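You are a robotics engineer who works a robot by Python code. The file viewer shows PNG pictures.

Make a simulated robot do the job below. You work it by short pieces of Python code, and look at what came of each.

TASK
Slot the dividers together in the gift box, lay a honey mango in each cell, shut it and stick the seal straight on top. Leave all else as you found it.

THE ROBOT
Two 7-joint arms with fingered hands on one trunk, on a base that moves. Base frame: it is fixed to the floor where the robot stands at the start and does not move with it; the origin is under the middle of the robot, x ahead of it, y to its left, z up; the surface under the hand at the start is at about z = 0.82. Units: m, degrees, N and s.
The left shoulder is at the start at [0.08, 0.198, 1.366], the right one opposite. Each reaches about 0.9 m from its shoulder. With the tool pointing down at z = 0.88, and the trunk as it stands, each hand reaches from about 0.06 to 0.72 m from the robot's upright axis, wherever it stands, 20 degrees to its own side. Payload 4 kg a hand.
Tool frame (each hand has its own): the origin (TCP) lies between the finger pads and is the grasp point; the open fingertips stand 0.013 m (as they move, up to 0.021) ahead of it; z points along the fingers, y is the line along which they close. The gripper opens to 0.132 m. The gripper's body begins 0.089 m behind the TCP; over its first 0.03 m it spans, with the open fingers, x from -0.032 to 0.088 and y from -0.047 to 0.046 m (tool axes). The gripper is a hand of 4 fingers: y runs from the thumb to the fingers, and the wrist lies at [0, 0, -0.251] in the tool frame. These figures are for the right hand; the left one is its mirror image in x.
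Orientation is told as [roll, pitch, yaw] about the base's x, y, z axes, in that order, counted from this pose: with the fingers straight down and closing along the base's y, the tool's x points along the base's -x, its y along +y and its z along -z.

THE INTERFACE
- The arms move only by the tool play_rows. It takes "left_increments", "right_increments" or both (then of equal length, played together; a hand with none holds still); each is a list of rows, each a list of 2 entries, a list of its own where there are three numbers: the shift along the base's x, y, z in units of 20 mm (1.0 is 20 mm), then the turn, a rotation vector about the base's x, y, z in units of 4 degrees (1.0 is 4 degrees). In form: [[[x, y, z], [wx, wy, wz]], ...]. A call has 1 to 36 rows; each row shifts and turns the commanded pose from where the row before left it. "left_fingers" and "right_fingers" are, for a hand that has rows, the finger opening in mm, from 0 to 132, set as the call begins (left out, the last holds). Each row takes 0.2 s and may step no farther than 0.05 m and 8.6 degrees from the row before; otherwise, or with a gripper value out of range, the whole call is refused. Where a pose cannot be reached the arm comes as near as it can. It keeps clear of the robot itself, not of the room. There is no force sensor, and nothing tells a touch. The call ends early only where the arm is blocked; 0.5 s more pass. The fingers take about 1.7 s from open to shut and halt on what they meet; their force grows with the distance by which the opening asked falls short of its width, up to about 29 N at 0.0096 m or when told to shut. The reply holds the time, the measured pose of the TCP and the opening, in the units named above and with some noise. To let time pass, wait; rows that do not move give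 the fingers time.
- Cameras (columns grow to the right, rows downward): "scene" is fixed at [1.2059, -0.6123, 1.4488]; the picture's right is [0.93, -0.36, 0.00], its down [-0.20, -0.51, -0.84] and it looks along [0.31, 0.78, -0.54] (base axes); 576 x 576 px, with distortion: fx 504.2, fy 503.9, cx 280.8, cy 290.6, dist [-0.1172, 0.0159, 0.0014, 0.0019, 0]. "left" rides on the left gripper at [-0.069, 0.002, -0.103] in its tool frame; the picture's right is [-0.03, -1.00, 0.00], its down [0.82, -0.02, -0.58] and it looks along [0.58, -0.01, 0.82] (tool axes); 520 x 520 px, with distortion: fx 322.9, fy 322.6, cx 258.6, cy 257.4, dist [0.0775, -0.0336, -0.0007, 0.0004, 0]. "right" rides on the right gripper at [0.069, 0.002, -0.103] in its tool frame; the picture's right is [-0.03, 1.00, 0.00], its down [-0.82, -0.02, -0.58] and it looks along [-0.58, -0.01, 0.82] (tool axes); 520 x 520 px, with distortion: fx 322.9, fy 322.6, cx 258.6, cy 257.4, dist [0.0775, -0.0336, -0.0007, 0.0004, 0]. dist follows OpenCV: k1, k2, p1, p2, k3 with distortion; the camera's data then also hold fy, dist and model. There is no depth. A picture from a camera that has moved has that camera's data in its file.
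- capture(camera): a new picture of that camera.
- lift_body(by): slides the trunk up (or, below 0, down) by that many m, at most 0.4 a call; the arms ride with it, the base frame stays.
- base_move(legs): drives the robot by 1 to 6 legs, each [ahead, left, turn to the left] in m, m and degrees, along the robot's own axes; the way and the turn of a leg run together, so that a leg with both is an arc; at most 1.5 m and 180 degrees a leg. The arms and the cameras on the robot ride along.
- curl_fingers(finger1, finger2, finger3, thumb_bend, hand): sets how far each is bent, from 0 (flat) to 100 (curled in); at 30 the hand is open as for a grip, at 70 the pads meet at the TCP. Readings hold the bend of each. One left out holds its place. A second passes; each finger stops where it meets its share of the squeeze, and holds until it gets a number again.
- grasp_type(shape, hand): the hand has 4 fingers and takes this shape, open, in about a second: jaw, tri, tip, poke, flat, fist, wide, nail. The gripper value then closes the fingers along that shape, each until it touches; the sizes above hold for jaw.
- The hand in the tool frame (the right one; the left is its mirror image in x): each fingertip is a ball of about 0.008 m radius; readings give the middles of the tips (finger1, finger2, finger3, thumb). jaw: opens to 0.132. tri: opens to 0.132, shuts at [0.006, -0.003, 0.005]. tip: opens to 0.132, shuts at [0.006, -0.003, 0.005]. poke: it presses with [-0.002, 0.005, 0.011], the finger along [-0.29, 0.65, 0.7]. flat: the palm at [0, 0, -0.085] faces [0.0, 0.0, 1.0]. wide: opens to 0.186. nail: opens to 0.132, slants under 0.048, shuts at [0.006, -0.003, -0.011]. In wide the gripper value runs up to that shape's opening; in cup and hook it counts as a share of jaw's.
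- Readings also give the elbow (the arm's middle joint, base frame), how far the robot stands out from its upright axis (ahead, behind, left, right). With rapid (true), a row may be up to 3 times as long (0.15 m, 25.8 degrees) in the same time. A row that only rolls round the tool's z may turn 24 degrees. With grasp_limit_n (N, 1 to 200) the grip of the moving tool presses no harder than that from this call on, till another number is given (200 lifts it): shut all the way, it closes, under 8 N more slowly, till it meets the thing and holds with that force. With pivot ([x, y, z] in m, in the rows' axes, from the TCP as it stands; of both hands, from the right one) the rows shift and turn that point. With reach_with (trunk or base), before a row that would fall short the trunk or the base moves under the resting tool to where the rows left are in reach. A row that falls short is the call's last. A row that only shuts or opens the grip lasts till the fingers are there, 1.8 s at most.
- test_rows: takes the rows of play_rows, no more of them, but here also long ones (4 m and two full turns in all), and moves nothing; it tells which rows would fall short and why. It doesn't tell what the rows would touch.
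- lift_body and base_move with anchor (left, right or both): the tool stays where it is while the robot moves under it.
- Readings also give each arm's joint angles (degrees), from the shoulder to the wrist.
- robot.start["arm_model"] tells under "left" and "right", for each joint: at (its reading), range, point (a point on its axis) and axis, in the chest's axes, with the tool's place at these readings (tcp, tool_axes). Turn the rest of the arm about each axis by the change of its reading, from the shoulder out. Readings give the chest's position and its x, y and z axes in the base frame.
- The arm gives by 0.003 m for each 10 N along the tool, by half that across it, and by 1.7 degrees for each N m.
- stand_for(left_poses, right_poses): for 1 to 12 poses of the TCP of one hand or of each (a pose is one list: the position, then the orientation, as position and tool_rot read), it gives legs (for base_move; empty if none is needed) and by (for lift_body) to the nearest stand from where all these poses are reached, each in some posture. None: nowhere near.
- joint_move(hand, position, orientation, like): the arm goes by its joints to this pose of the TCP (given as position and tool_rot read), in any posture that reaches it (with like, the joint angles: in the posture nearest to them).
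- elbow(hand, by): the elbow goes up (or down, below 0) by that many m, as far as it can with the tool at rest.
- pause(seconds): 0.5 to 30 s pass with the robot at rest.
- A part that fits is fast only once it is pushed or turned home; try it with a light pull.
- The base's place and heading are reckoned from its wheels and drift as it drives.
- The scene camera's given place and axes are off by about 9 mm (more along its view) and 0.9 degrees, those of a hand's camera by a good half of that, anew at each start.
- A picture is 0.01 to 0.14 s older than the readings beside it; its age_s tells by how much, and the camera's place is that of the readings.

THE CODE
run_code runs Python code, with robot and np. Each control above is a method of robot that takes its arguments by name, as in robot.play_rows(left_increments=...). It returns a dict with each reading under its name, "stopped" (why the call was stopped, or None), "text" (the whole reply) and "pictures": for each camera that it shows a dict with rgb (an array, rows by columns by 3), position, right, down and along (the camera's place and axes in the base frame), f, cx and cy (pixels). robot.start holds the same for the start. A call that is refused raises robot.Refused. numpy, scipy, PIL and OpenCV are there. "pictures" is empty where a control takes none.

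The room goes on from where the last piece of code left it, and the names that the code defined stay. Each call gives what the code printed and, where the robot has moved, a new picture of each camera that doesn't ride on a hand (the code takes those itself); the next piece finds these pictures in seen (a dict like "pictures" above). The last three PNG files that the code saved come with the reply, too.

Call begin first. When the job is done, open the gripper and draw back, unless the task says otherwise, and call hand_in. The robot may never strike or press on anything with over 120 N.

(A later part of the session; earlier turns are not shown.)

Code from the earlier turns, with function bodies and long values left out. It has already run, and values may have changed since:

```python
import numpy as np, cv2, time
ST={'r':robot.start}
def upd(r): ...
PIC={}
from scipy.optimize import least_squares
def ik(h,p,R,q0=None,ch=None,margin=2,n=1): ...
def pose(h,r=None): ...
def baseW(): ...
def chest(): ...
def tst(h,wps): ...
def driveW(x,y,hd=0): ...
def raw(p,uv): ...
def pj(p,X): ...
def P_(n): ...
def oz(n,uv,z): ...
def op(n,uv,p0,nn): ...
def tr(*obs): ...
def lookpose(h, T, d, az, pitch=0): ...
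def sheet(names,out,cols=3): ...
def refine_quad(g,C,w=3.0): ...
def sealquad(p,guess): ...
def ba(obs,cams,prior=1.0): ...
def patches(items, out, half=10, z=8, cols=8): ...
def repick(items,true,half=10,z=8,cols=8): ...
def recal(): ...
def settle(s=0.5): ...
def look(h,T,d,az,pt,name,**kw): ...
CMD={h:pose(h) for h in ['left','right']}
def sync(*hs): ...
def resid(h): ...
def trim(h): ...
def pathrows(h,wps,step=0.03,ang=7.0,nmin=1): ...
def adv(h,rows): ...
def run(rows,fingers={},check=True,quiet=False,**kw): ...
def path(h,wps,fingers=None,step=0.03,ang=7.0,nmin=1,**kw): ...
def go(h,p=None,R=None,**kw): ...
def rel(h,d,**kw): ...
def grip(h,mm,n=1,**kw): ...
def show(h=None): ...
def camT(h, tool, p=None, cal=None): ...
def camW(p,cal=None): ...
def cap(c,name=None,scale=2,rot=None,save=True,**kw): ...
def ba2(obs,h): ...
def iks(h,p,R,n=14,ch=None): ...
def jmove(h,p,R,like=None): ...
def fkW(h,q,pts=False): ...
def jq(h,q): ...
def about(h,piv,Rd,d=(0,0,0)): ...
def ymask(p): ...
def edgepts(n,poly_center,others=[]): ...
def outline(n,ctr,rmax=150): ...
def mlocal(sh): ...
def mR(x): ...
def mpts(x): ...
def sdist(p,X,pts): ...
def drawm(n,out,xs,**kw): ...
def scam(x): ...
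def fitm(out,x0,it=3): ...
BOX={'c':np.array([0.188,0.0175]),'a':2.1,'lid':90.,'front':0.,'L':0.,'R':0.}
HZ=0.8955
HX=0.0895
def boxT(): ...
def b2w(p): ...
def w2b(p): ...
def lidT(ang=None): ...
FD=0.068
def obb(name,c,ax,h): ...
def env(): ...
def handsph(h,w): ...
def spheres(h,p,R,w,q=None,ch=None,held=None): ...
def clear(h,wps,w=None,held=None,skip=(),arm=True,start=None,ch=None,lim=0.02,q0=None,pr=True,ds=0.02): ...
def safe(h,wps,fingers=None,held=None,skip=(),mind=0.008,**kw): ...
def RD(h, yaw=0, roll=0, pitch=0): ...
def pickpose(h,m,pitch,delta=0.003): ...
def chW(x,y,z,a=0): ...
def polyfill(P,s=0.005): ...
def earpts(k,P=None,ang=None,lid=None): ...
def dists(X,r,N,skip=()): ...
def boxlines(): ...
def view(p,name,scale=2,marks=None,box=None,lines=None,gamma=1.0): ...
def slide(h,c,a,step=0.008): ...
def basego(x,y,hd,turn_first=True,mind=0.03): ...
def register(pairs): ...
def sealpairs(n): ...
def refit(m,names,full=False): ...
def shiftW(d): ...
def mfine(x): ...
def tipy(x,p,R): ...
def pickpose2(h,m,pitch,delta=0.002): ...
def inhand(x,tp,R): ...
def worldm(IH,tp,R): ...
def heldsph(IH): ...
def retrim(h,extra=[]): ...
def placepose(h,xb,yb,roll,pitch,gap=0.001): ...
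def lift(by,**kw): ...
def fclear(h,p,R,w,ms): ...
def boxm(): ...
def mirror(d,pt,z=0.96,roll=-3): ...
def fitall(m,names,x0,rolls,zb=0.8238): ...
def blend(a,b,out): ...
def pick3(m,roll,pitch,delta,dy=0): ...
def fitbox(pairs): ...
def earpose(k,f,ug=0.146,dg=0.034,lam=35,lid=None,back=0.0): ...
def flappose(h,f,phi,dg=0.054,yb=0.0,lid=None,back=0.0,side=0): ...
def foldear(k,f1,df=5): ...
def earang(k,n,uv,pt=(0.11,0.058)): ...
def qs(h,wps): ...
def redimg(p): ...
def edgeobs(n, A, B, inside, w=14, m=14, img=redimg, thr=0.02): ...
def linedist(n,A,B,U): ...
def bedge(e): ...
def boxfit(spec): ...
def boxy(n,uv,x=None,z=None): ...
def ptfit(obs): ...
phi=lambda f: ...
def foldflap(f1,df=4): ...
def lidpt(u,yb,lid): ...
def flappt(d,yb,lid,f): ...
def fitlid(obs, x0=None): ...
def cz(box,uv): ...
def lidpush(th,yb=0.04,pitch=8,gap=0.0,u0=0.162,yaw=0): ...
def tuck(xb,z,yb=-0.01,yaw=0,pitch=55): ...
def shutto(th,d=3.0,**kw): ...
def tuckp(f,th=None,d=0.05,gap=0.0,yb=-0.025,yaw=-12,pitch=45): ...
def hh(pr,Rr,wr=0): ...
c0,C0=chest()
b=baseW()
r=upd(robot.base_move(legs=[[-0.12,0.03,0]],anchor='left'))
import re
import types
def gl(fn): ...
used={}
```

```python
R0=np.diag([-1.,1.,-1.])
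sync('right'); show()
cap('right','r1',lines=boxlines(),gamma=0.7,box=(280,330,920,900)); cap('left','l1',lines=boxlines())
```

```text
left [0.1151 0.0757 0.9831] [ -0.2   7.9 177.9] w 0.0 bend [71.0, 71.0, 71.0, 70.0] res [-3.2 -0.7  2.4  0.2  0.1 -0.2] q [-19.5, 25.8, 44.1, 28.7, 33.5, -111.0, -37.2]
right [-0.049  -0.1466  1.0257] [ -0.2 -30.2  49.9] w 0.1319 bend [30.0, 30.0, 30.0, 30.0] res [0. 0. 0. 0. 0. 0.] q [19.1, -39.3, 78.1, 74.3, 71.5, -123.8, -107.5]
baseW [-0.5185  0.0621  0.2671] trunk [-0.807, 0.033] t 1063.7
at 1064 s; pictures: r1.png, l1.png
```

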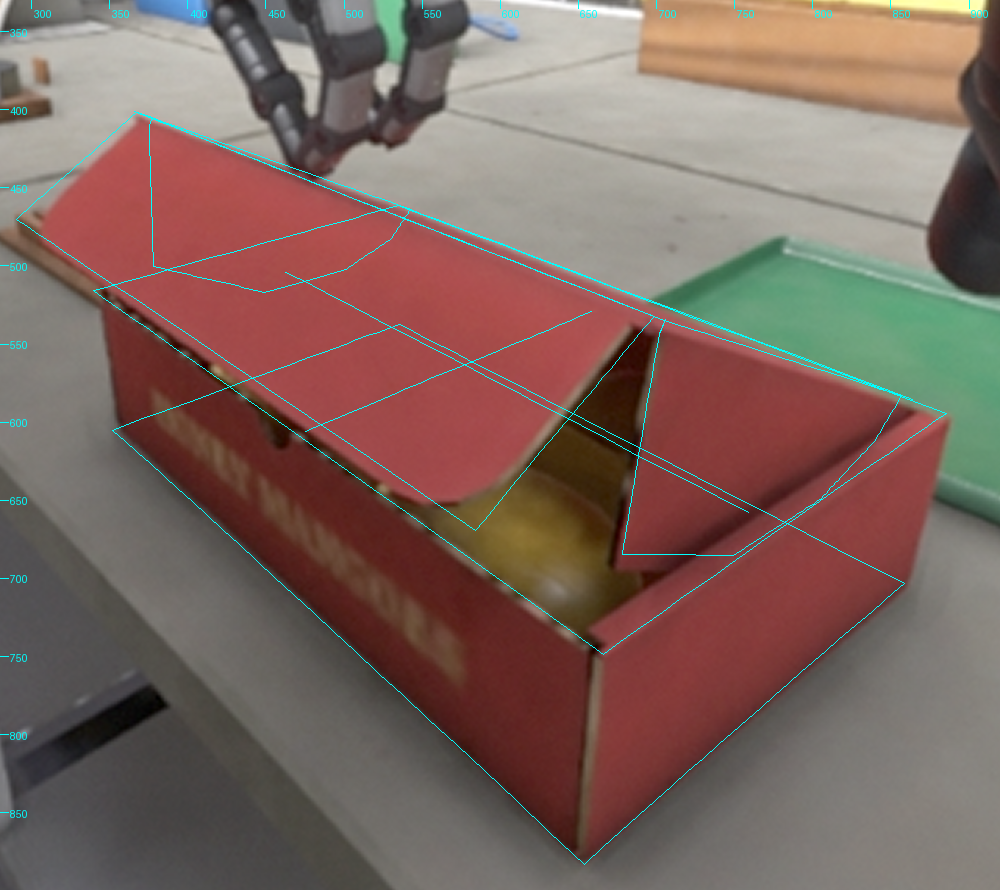

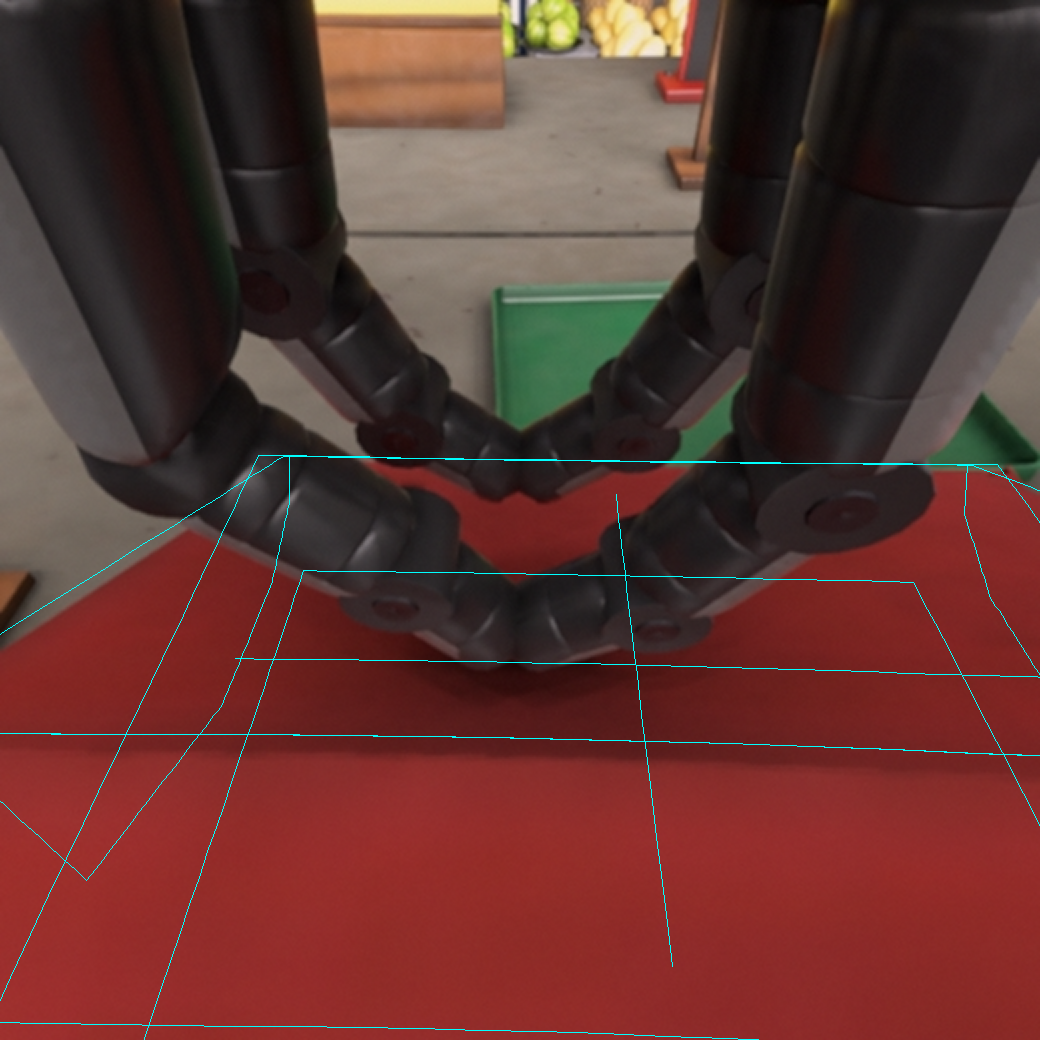

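```python
BOX['lid']=26.3; BOX['front']=58; LU=0.176
for f in (56,70,90,104): pp,RR=tuckp(f,yaw=0); print(f,np.round(w2b(pp),3),hh(pp,RR))
pa,Ra_=tuckp(58,gap=0.015,yaw=0)
wr=[([-0.04,-0.09,1.01],RD('right',20,0,38)),(pa+[-0.02,0,0.01],Ra_),(pa,Ra_)]
qs('right',wr+[tuckp(80,yaw=0),tuckp(104,yaw=0)]); print([hh(np.array(p_),R_) for p_,R_ in wr]); clear('right',wr,0); clear('right',wr[:1],132); print(tst('right',wr+[tuckp(80,yaw=0),tuckp(104,yaw=0)]))
```

```text
56 [-0.133 -0.025  0.948] (49, 'arm', 'wrist')
70 [-0.127 -0.025  0.937] (56, 'arm', 'wrist')
90 [-0.115 -0.025  0.924] (59, 'cam', 'bump')
104 [-0.104 -0.025  0.917] (55, 'finger', 'finger')
q2 [-43 -48 -50 -49 -45 -38 -37 -35 -34 -32 -31 -29 -28 -26 -25] last [-28 -25  49  70  -7 -66 -35   0] miss 0.0
[(141, 'cam', 'finger'), (42, 'arm', 'wrist'), (43, 'arm', 'wrist')]
right near {'front': (15, 'finger', 2)} 
right near {} 
every row is in reach
at 1064 s; pictures: scene
```

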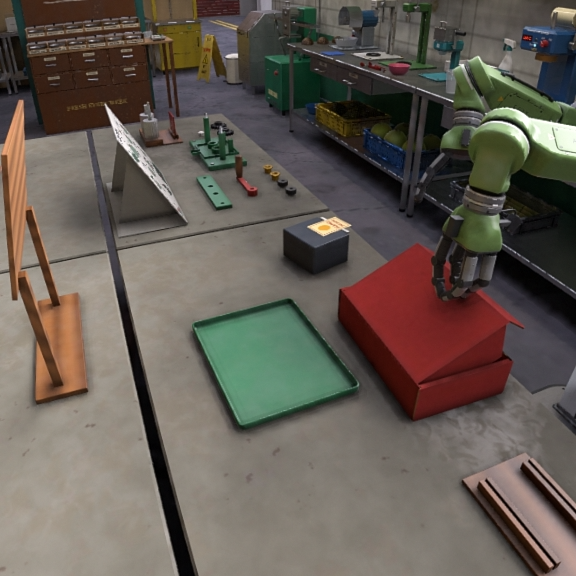

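```python
grip('right',0,grasp_limit_n=25)
wr=[([0.01,-0.09,1.04],RD('right',38,0,24)),([0.005,-0.02,1.0],RD('right',10,0,32)),(pa,Ra_)]
o=qs('right',wr); print([hh(np.array(p_),R_) for p_,R_ in wr]); clear('right',wr,0); print(tst('right',wr))
if o[:,1].min()>-40:
    safe('right',wr); settle(); retrim('right'); go('right',pa,Ra_); show()
    cap('scene','s1',lines=boxlines(),box=(720,380,1150,810),gamma=0.7); cap('right','r1',lines=boxlines(),gamma=0.7)
```

```text
q2 [-36 -32 -27 -31 -34 -35 -36 -37 -35] last [-31 -35  58  77  -5 -74 -32   0] miss 0.0
[(112, 'body', 'finger'), (55, 'cam', 'finger'), (43, 'arm', 'wrist')]
right near {'front': (15, 'finger', 2)} 
every row is in reach
right near {'front': (15, 'finger', 2)} 
off aim right [-1.   4.9  1.7 -0.2 -0.2  0.1]
trim right [-0.9591  4.8141  1.8406 -0.0707  0.002   0.3625] 1
left [0.1151 0.076  0.9831] [ -0.3   7.8 177.8] w 0.0 bend [71.0, 71.0, 71.0, 70.0] res [-3.3 -0.4  2.4  0.3  0.2 -0.3] q [-19.5, 25.9, 44.1, 28.7, 33.5, -111.0, -37.2]
right [0.0011 0.0146 0.9597] [  0.  -45.1  -1.9] w 0.0001 bend [71.0, 71.0, 71.0, 70.0] res [-0.3 -0.6  0.8 -0.  -0.1 -0.1] q [-31.0, -36.9, 59.4, 77.2, -5.8, -73.4, -31.8]
baseW [-0.5185  0.0621  0.2671] trunk [-0.807, 0.033] t 1073.3
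at 1073 s; pictures: scene, s1.png, r1.png
```

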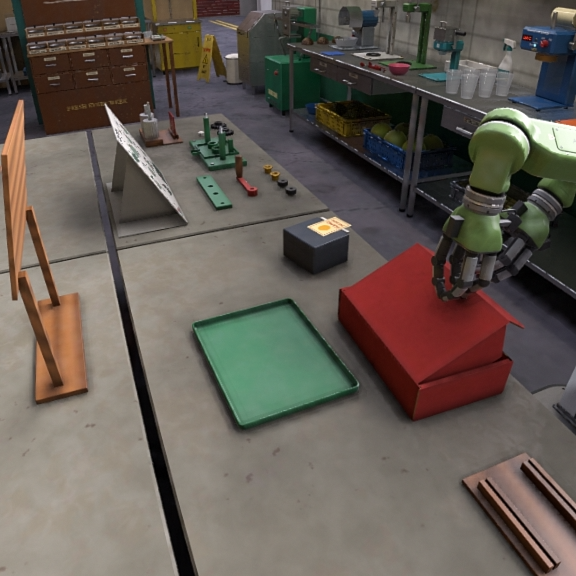

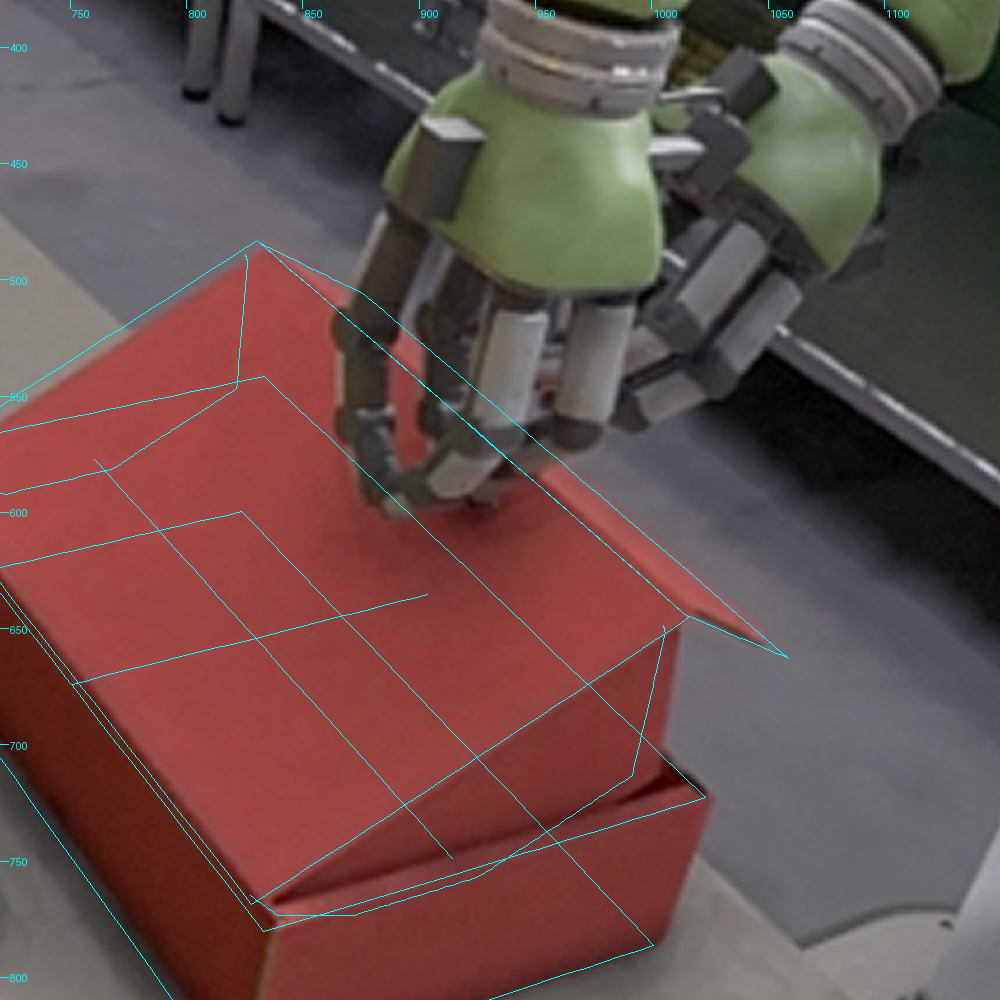

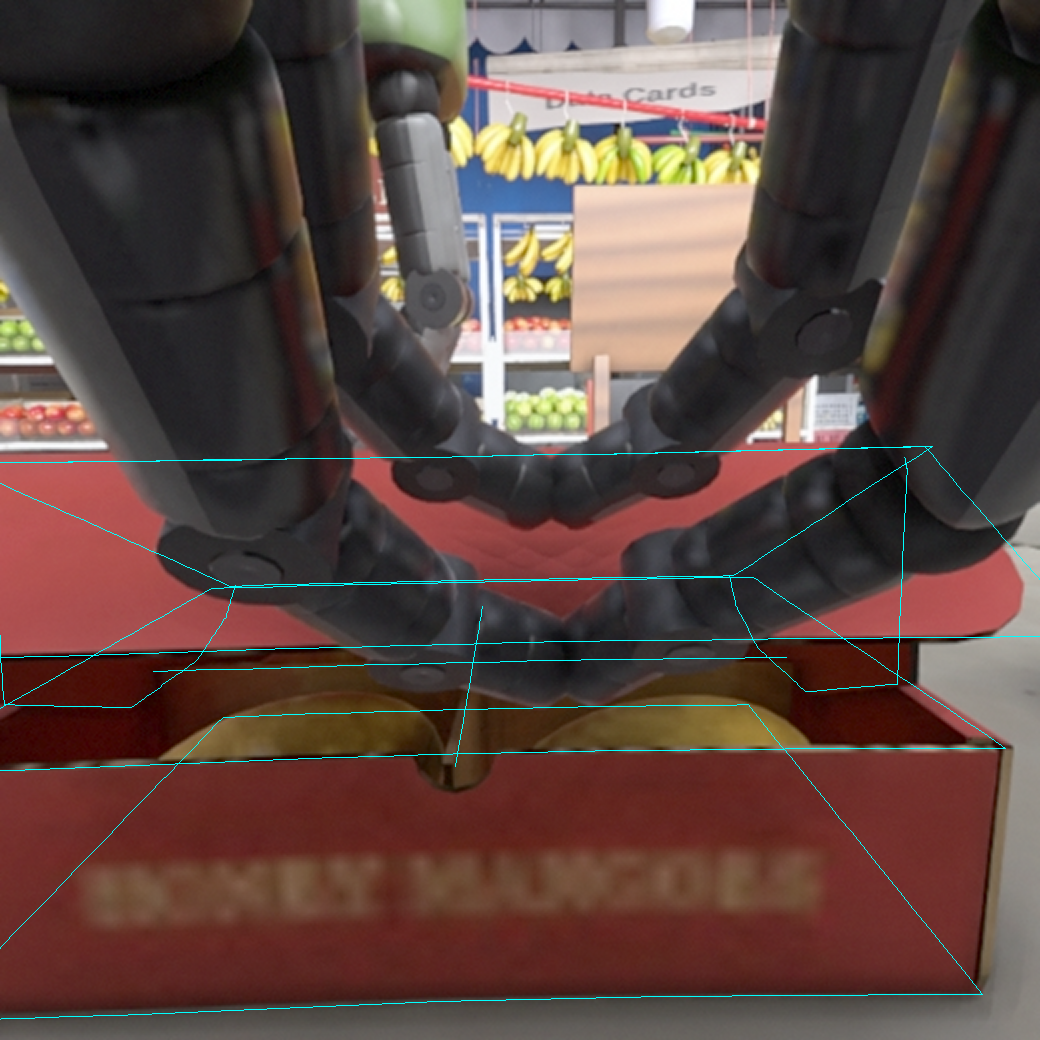

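```python
TK=dict(yaw=0,d=0.05)
def tuckto(f1,df=4):
    f0=BOX['front']; n=int(np.ceil(abs(f1-f0)/df))
    path('right',[tuckp(f,**TK) for f in np.linspace(f0,f1,n+1)],step=0.008); BOX['front']=f1
tuckto(85); show()
cap('scene','s1',lines=boxlines(),box=(620,420,1100,880),gamma=0.7); cap('right','r1',lines=boxlines(),gamma=0.7); cap('left','l1',lines=boxlines())
```

```text
left [0.1156 0.0766 0.983 ] [ -0.4   7.9 177.8] w 0.0 bend [71.0, 71.0, 71.0, 70.0] res [-2.7  0.2  2.3  0.4  0.1 -0.3] q [-19.5, 26.0, 43.9, 28.6, 33.4, -110.8, -37.3]
right [0.0218 0.0118 0.9268] [ -0.  -45.2  -2. ] w 0.0001 bend [71.0, 71.0, 71.0, 70.0] res [-0.9 -2.6  0.3 -0.  -0.2 -0.2] q [-28.8, -31.1, 54.9, 71.1, -7.7, -66.9, -33.8]
baseW [-0.5185  0.0621  0.2671] trunk [-0.807, 0.033] t 1075.3
at 1075 s; pictures: scene, s1.png, r1.png, l1.png
```

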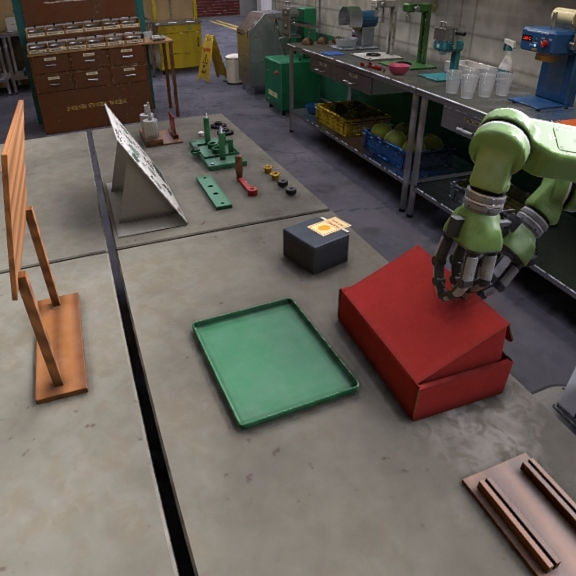

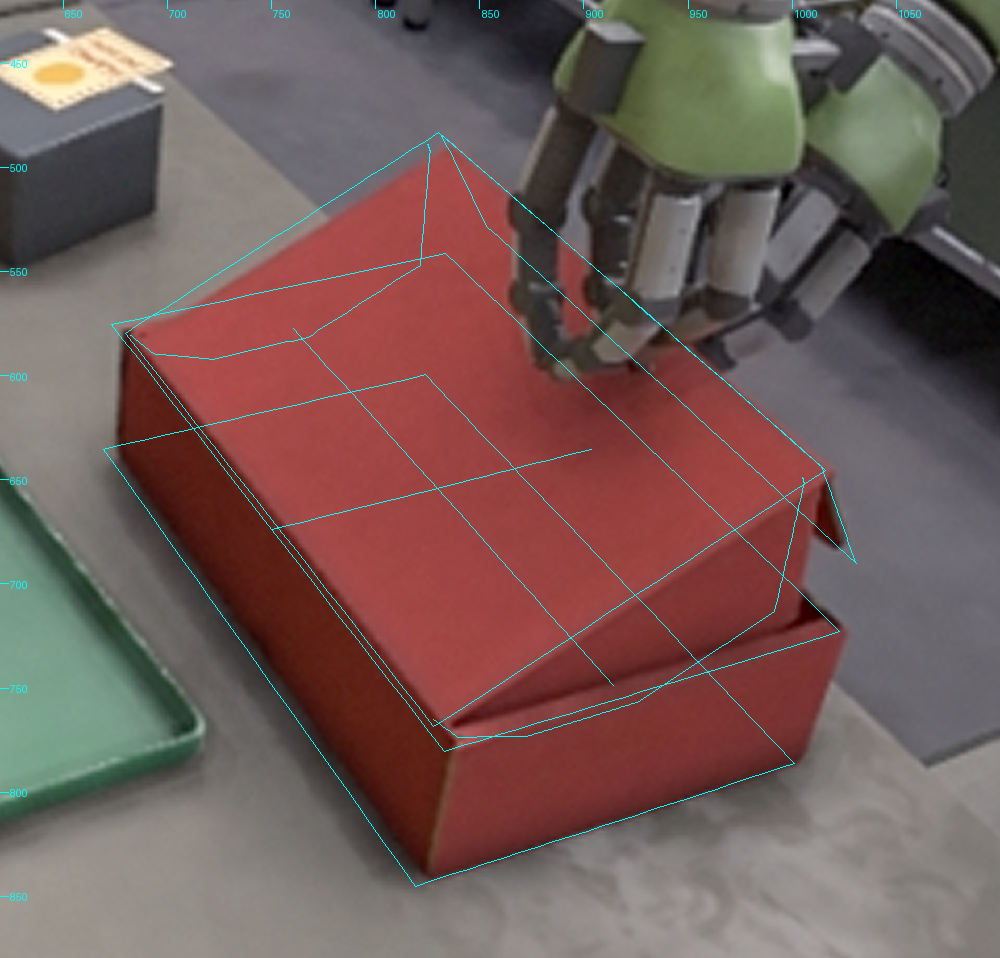

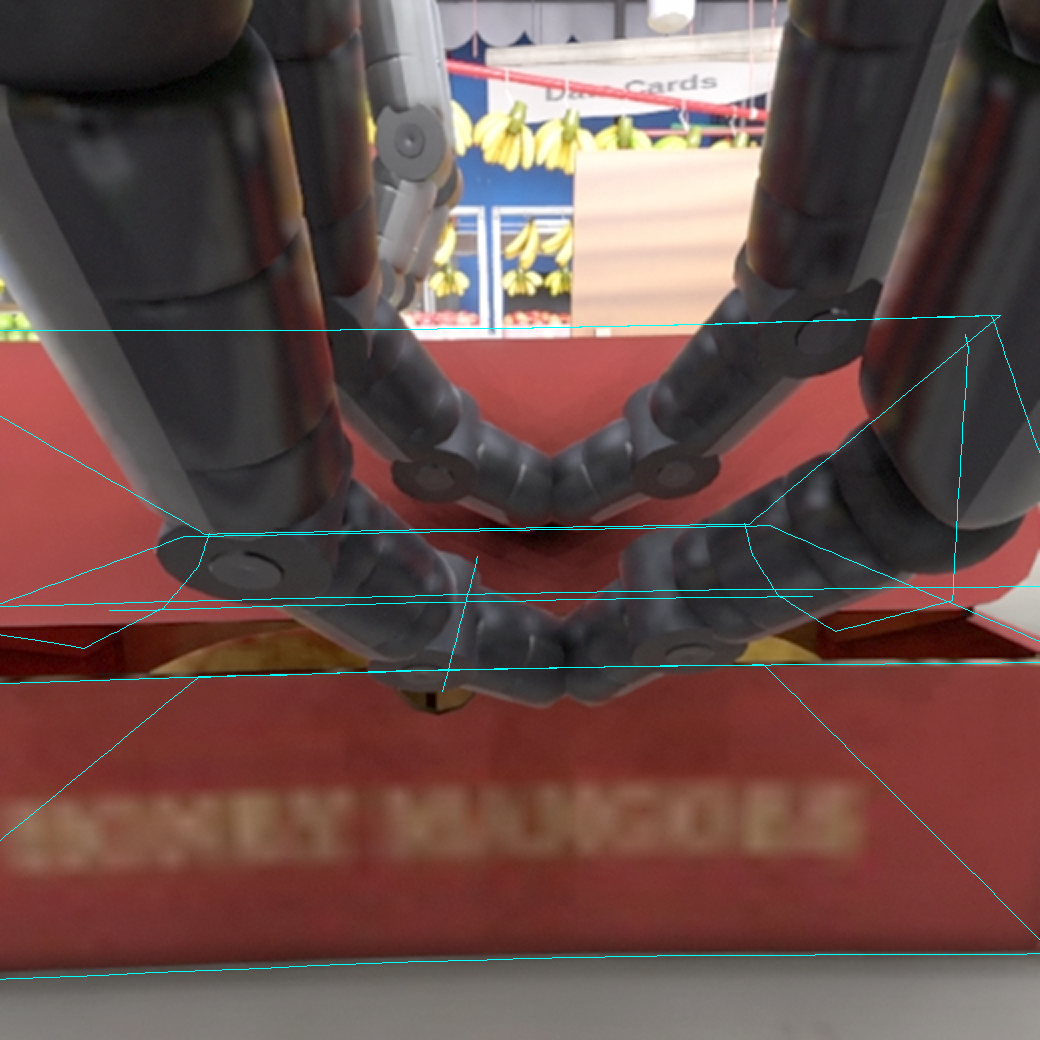

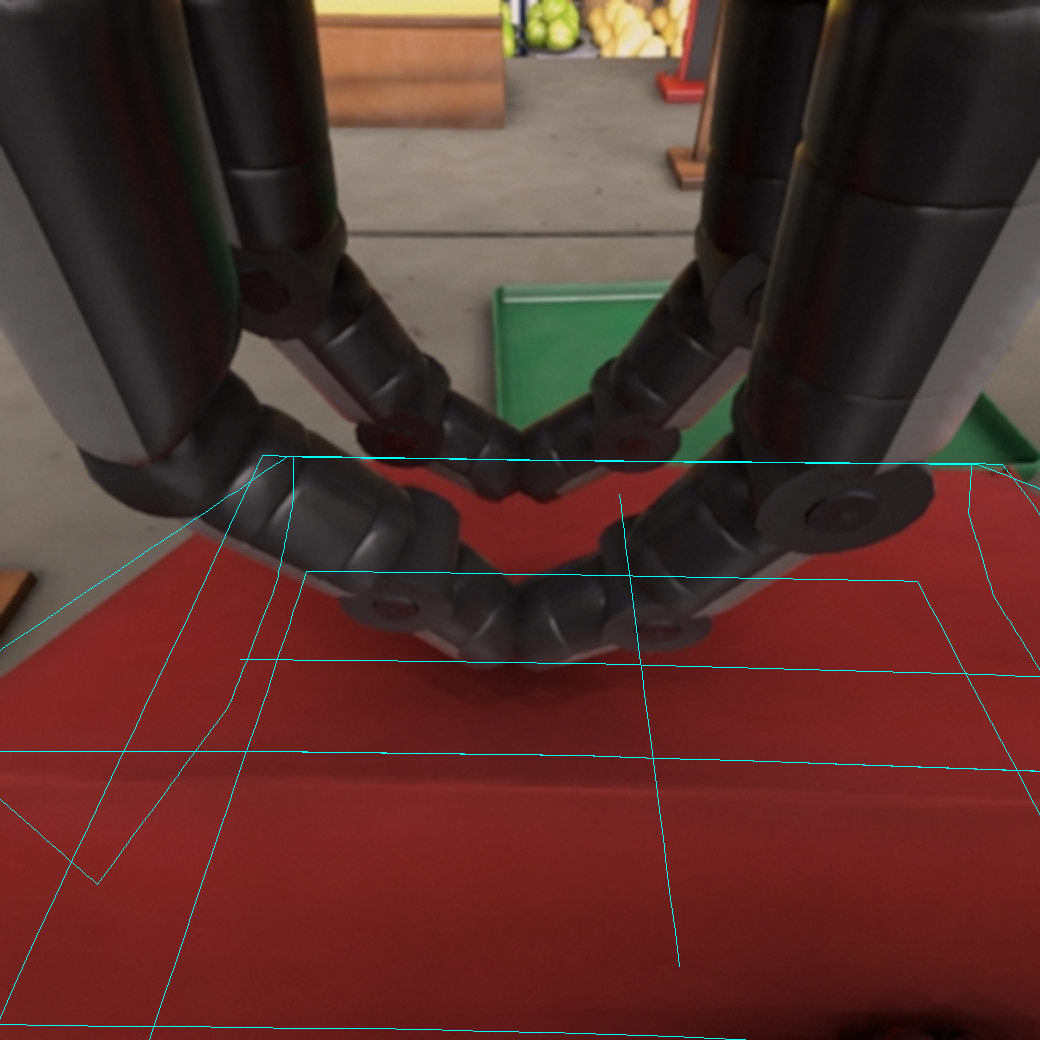

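```python
def tipst(th,f):
    t=w2b(flappt(FD,0,th,f)); print('tip box x,z',np.round(t[[0,2]],4),'r',round(np.hypot(t[0]-HX,t[2]-HZ),4))
v=fitlid([('r1','lid',LU+0.001,None,(500,339)),('r1','lid',LU+0.001,None,(700,335)),('r1','flap',FD,None,(100,624)),('r1','flap',FD,None,(900,611)),('l1','lid',LU+0.001,None,(300,779)),('l1','lid',LU+0.001,None,(800,790))]); tipst(*v)
view(PIC['r1'],'r2',box=(740,500,1040,760),gamma=0.7); view(PIC['s1'],'s2',box=(940,600,1080,760),gamma=0.6)
```

```text
lid, flap [25.  85.9] res [ 1.1  1.   1.3 -1.3 -0.9 -0.7]
tip box x,z [-0.1031  0.9106] r 0.1932
at 1075 s; pictures: r2.png, s2.png
```

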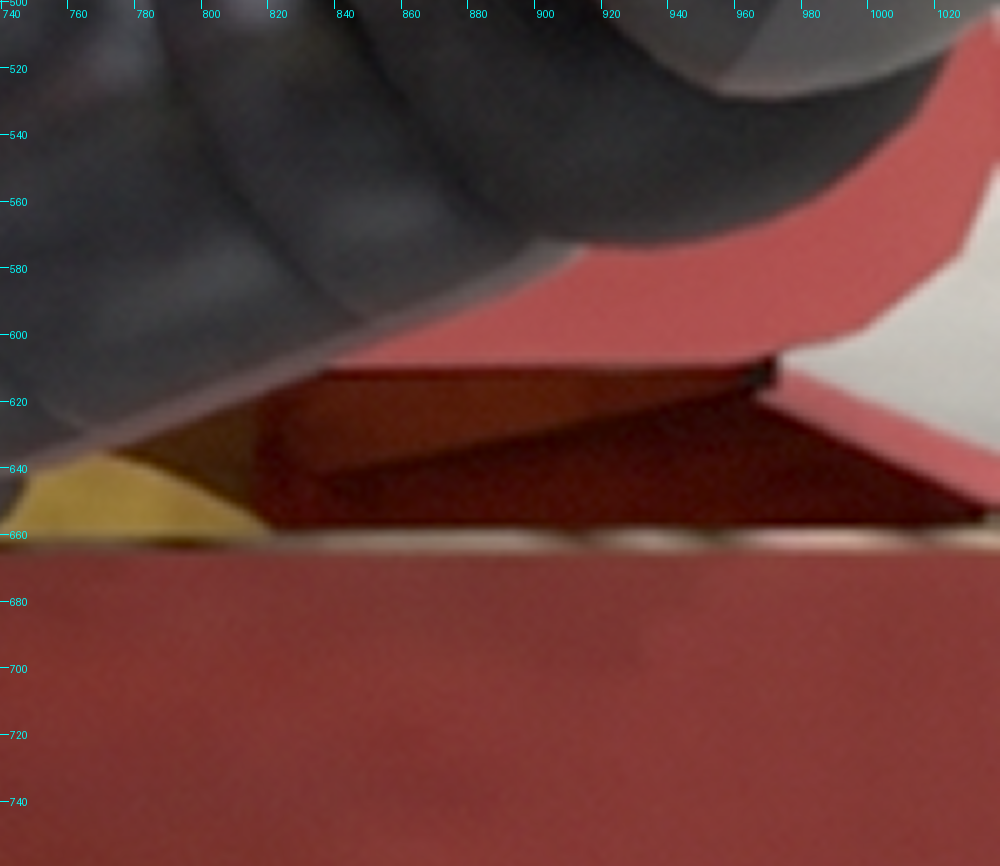

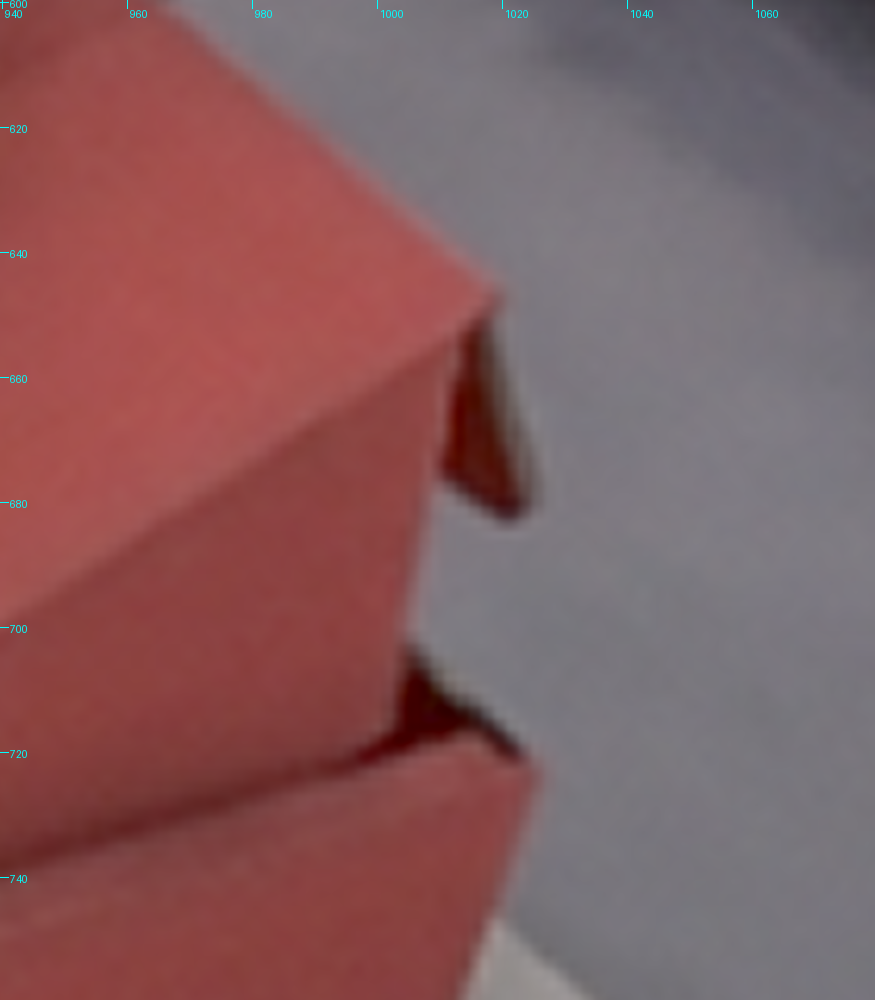

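```python
PIC['sA']=PIC['s1']
tuckto(97); show()
cap('scene','s1',lines=boxlines(),box=(620,420,1100,880),gamma=0.7); cap('right','r1',lines=boxlines(),gamma=0.7); cap('left','l1',lines=boxlines())
```

```text
left [0.1158 0.0763 0.983 ] [ -0.4   7.9 177.8] w 0.0 bend [71.0, 71.0, 71.0, 70.0] res [-2.6 -0.1  2.3  0.4  0.1 -0.3] q [-19.5, 25.9, 44.0, 28.7, 33.4, -110.9, -37.3]
right [0.0304 0.0123 0.9209] [ -0.1 -45.2  -2. ] w 0.0001 bend [71.0, 71.0, 71.0, 70.0] res [-0.9 -1.8  0.7 -0.1 -0.2 -0.2] q [-28.1, -29.1, 53.8, 69.3, -8.0, -65.5, -34.6]
baseW [-0.5185  0.0621  0.2671] trunk [-0.807, 0.033] t 1076.6
at 1077 s; pictures: scene, s1.png, r1.png, l1.png
```

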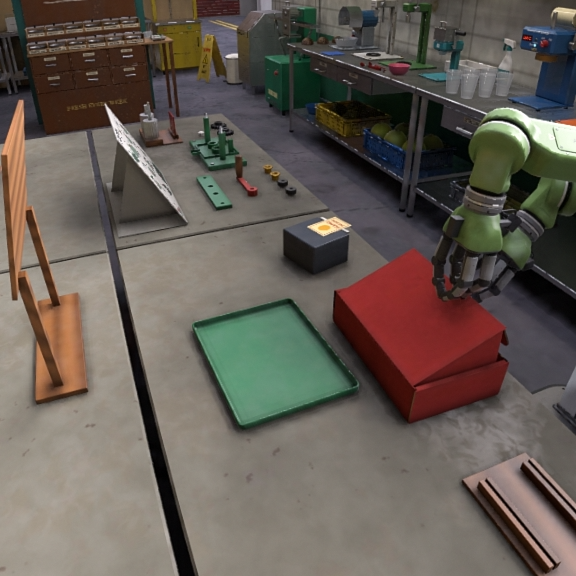

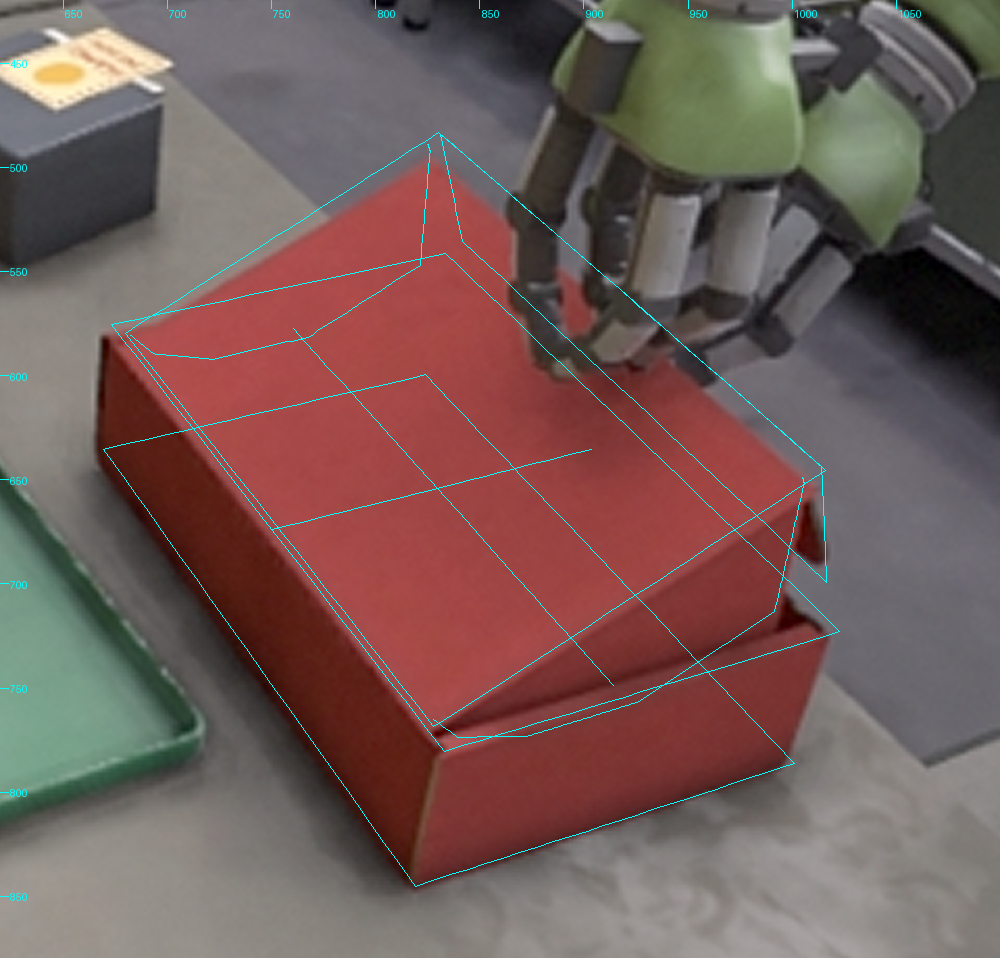

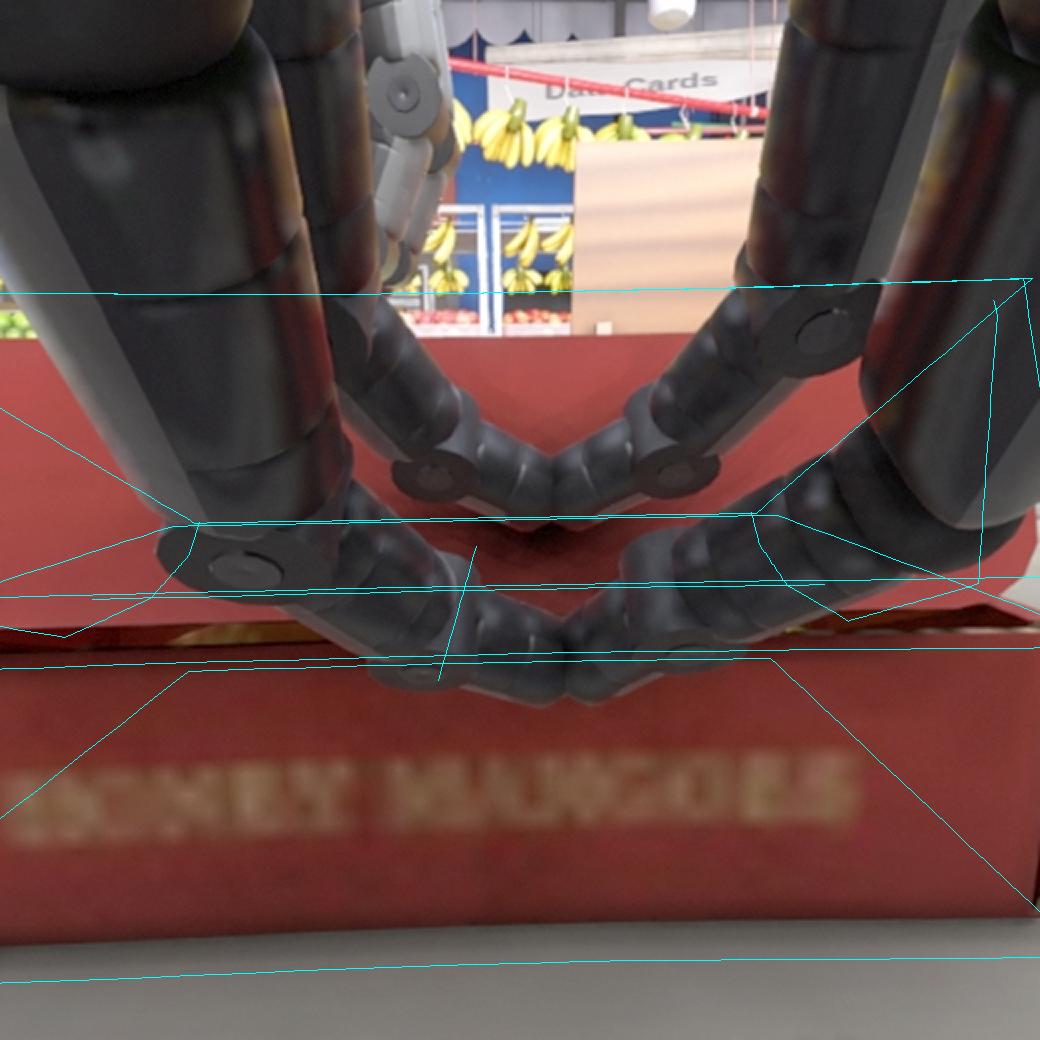

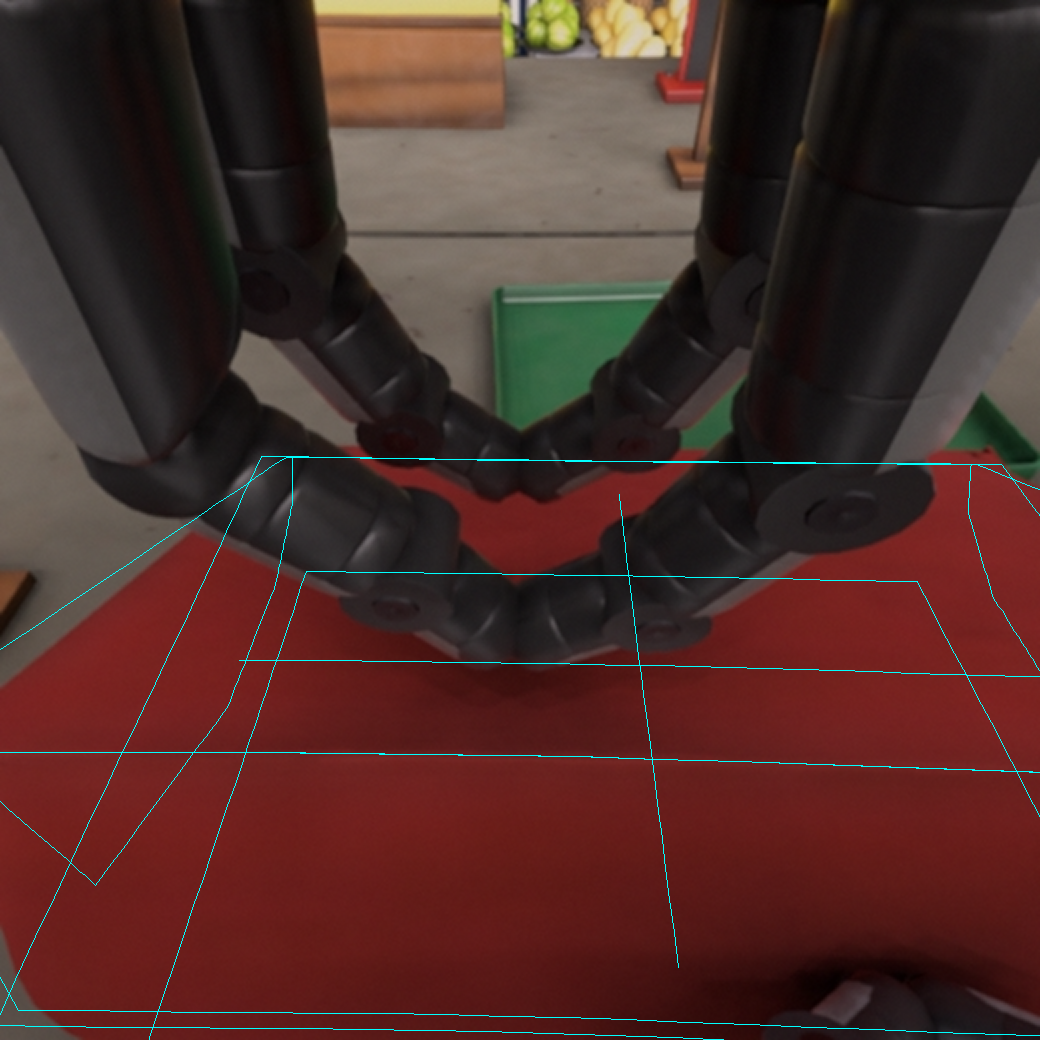

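```python
Bs=(620,420,1100,880)
for a_,b_,z_ in [((428,875),(410,881),0.8195),((845,630),(830,634),0.894),((123,333),(103,336),0.894),((118,462),(97,464),0.8195)]:
    print(np.round(oz('s1',cz(Bs,a_),z_),4),np.round((oz('s1',cz(Bs,b_),z_)-oz('s1',cz(Bs,a_),z_))*1000,1))
def wallfit(n,obs,fixy=True):
    c_=BOX['c'].copy()
    def f(v):
        BOX.update(c=np.array([v[0],c_[1]]),a=v[1]); r=[]
        for z,uv in obs: r+=list(linedist(n,b2w([-.0915,-.1,z]),b2w([-.0915,.1,z]),[uv]))
        return np.array(r)
    s=least_squares(f,[BOX['c'][0],BOX['a']],x_scale=[.001,.3]); print(np.round(s.x,4),np.round(f(s.x),1))
view(PIC['r1'],'r2',box=(0,560,400,1000),gamma=0.6); view(PIC['r1'],'r3',box=(640,560,1040,1000),gamma=0.6)
```

```text
[0.2306 0.1779 0.8195] [ 8.2 -0.1  0. ]
[0.053 0.187 0.894] [ 7.3 -0.5  0. ]
[ 0.2268 -0.1065  0.894 ] [ 9.8 -1.3  0. ]
[ 0.2266 -0.103   0.8195] [10.2 -2.4  0. ]
at 1077 s; pictures: r2.png, r3.png
```

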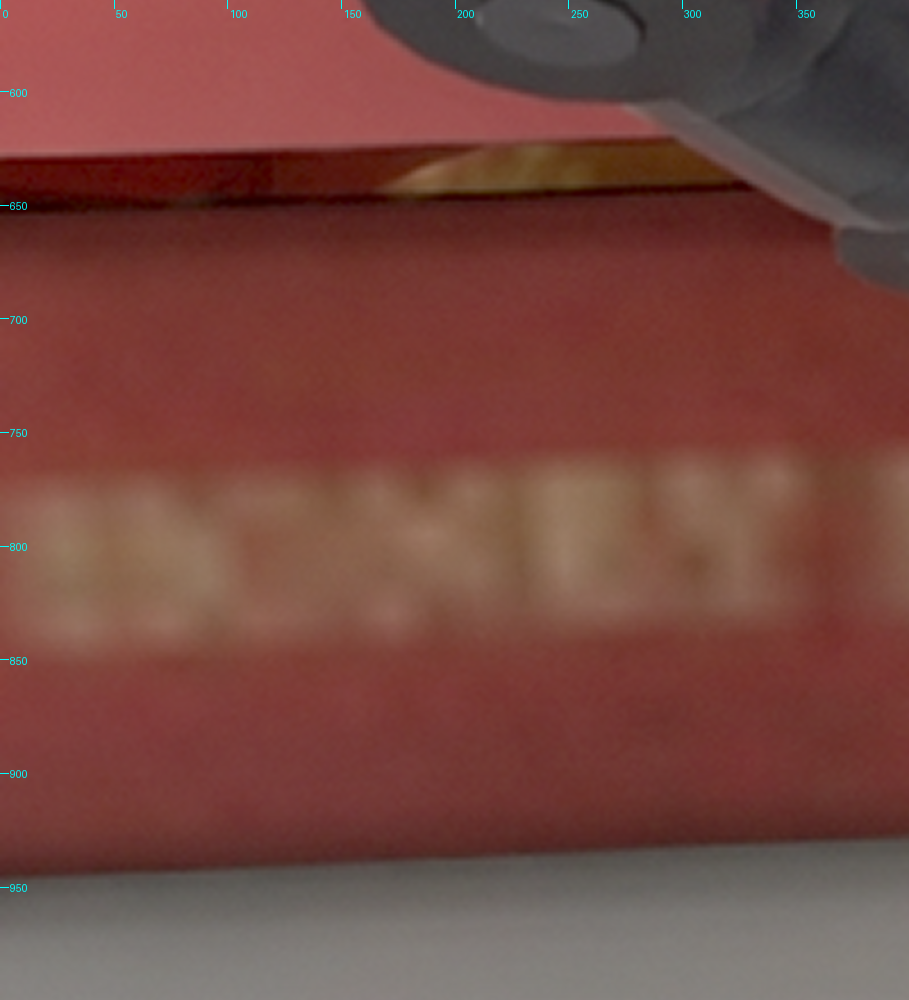

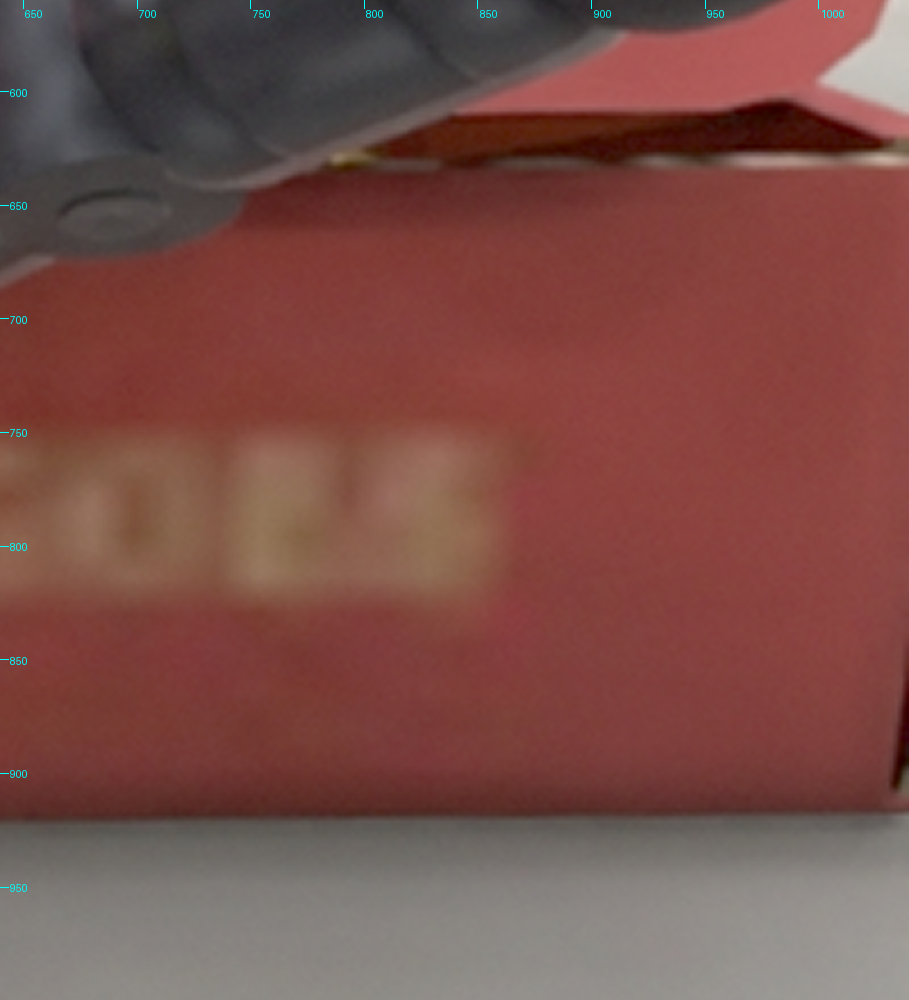

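```python
BOX.update(c=np.array([0.151,0.0345]),a=-1.42); boxm()
v=fitlid([('r1','lid',LU+0.001,None,(500,337)),('r1','lid',LU+0.001,None,(700,334)),('r1','flap',FD,None,(100,626)),('r1','flap',FD,None,(900,609))],[23,86]); tipst(*v)
def balls(h):
    p_,R_=pose(h); return w2b(p_+np.array(ST['r'][h+'_fingertips'])@R_.T)
print(np.round(balls('left'),4)); print(np.round(balls('right'),4))
H_,u_,y_,n_=lidT(v[0]); P_l=b2w(balls('left'))-H_; print('left u,gap',np.round(P_l@u_,4),np.round(P_l@n_-0.0095,4))
pl,Rl=lidpush(25); print(pl-CMD['left'][0], resid('left'))
```

```text
lid, flap [22.8 82.3] res [ 0.4 -0.4  0.4 -0.4]
tip box x,z [-0.1073  0.905 ] r 0.197
[[-0.0537  0.0362  0.9759]
 [-0.018   0.0357  0.9803]
 [-0.0176  0.0458  0.9807]
 [-0.0544  0.0456  0.9754]]
[[-0.1291 -0.0212  0.9045]
 [-0.1038 -0.0209  0.9299]
 [-0.104  -0.0297  0.9304]
 [-0.1285 -0.0302  0.9048]]
left u,gap [0.1632 0.1319 0.1317 0.1636] [0.0092 0.0271 0.0276 0.0084]
[ 0.0062 -0.0012 -0.0048] [-2.5868 -0.1315  2.2796  0.3995  0.0858 -0.3115]
at 1077 s; pictures: none, as the robot has not moved
```

```python
go('left',*lidpush(26.0),step=0.005)
def relb(h,d,**kw): return rel(h,boxT()[1]@np.array(d,float),**kw)
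relb('right',[0.0015,0,0.010],step=0.004)
relb('right',[0.008,0,-0.0015],step=0.003)
BOX['lid']=25.4; BOX['front']=92
show(); print(np.round(balls('right'),4))
cap('scene','s1',lines=boxlines(),box=(620,420,1100,880),gamma=0.7); cap('right','r1',lines=boxlines(),gamma=0.7); cap('left','l1',lines=boxlines())
```

```text
left [0.124  0.0755 0.9803] [ -0.4   7.8 178.3] w 0.0 bend [71.0, 71.0, 71.0, 70.0] res [-1.8  0.4  2.   0.4  0.2 -0.3] q [-19.4, 29.1, 41.0, 27.1, 32.4, -109.0, -37.8]
right [0.0386 0.0113 0.9282] [ -0.3 -45.   -2. ] w 0.0001 bend [71.0, 71.0, 71.0, 70.0] res [-2.2 -2.6 -0.5 -0.2  0.  -0.4] q [-27.2, -27.9, 54.5, 68.5, -6.7, -66.5, -35.8]
baseW [-0.5185  0.0621  0.2671] trunk [-0.807, 0.033] t 1080.0
[[-0.1209 -0.0221  0.9119]
 [-0.0955 -0.0218  0.9371]
 [-0.0957 -0.0305  0.9377]
 [-0.1204 -0.031   0.9121]]
at 1080 s; pictures: scene, s1.png, r1.png, l1.png
```

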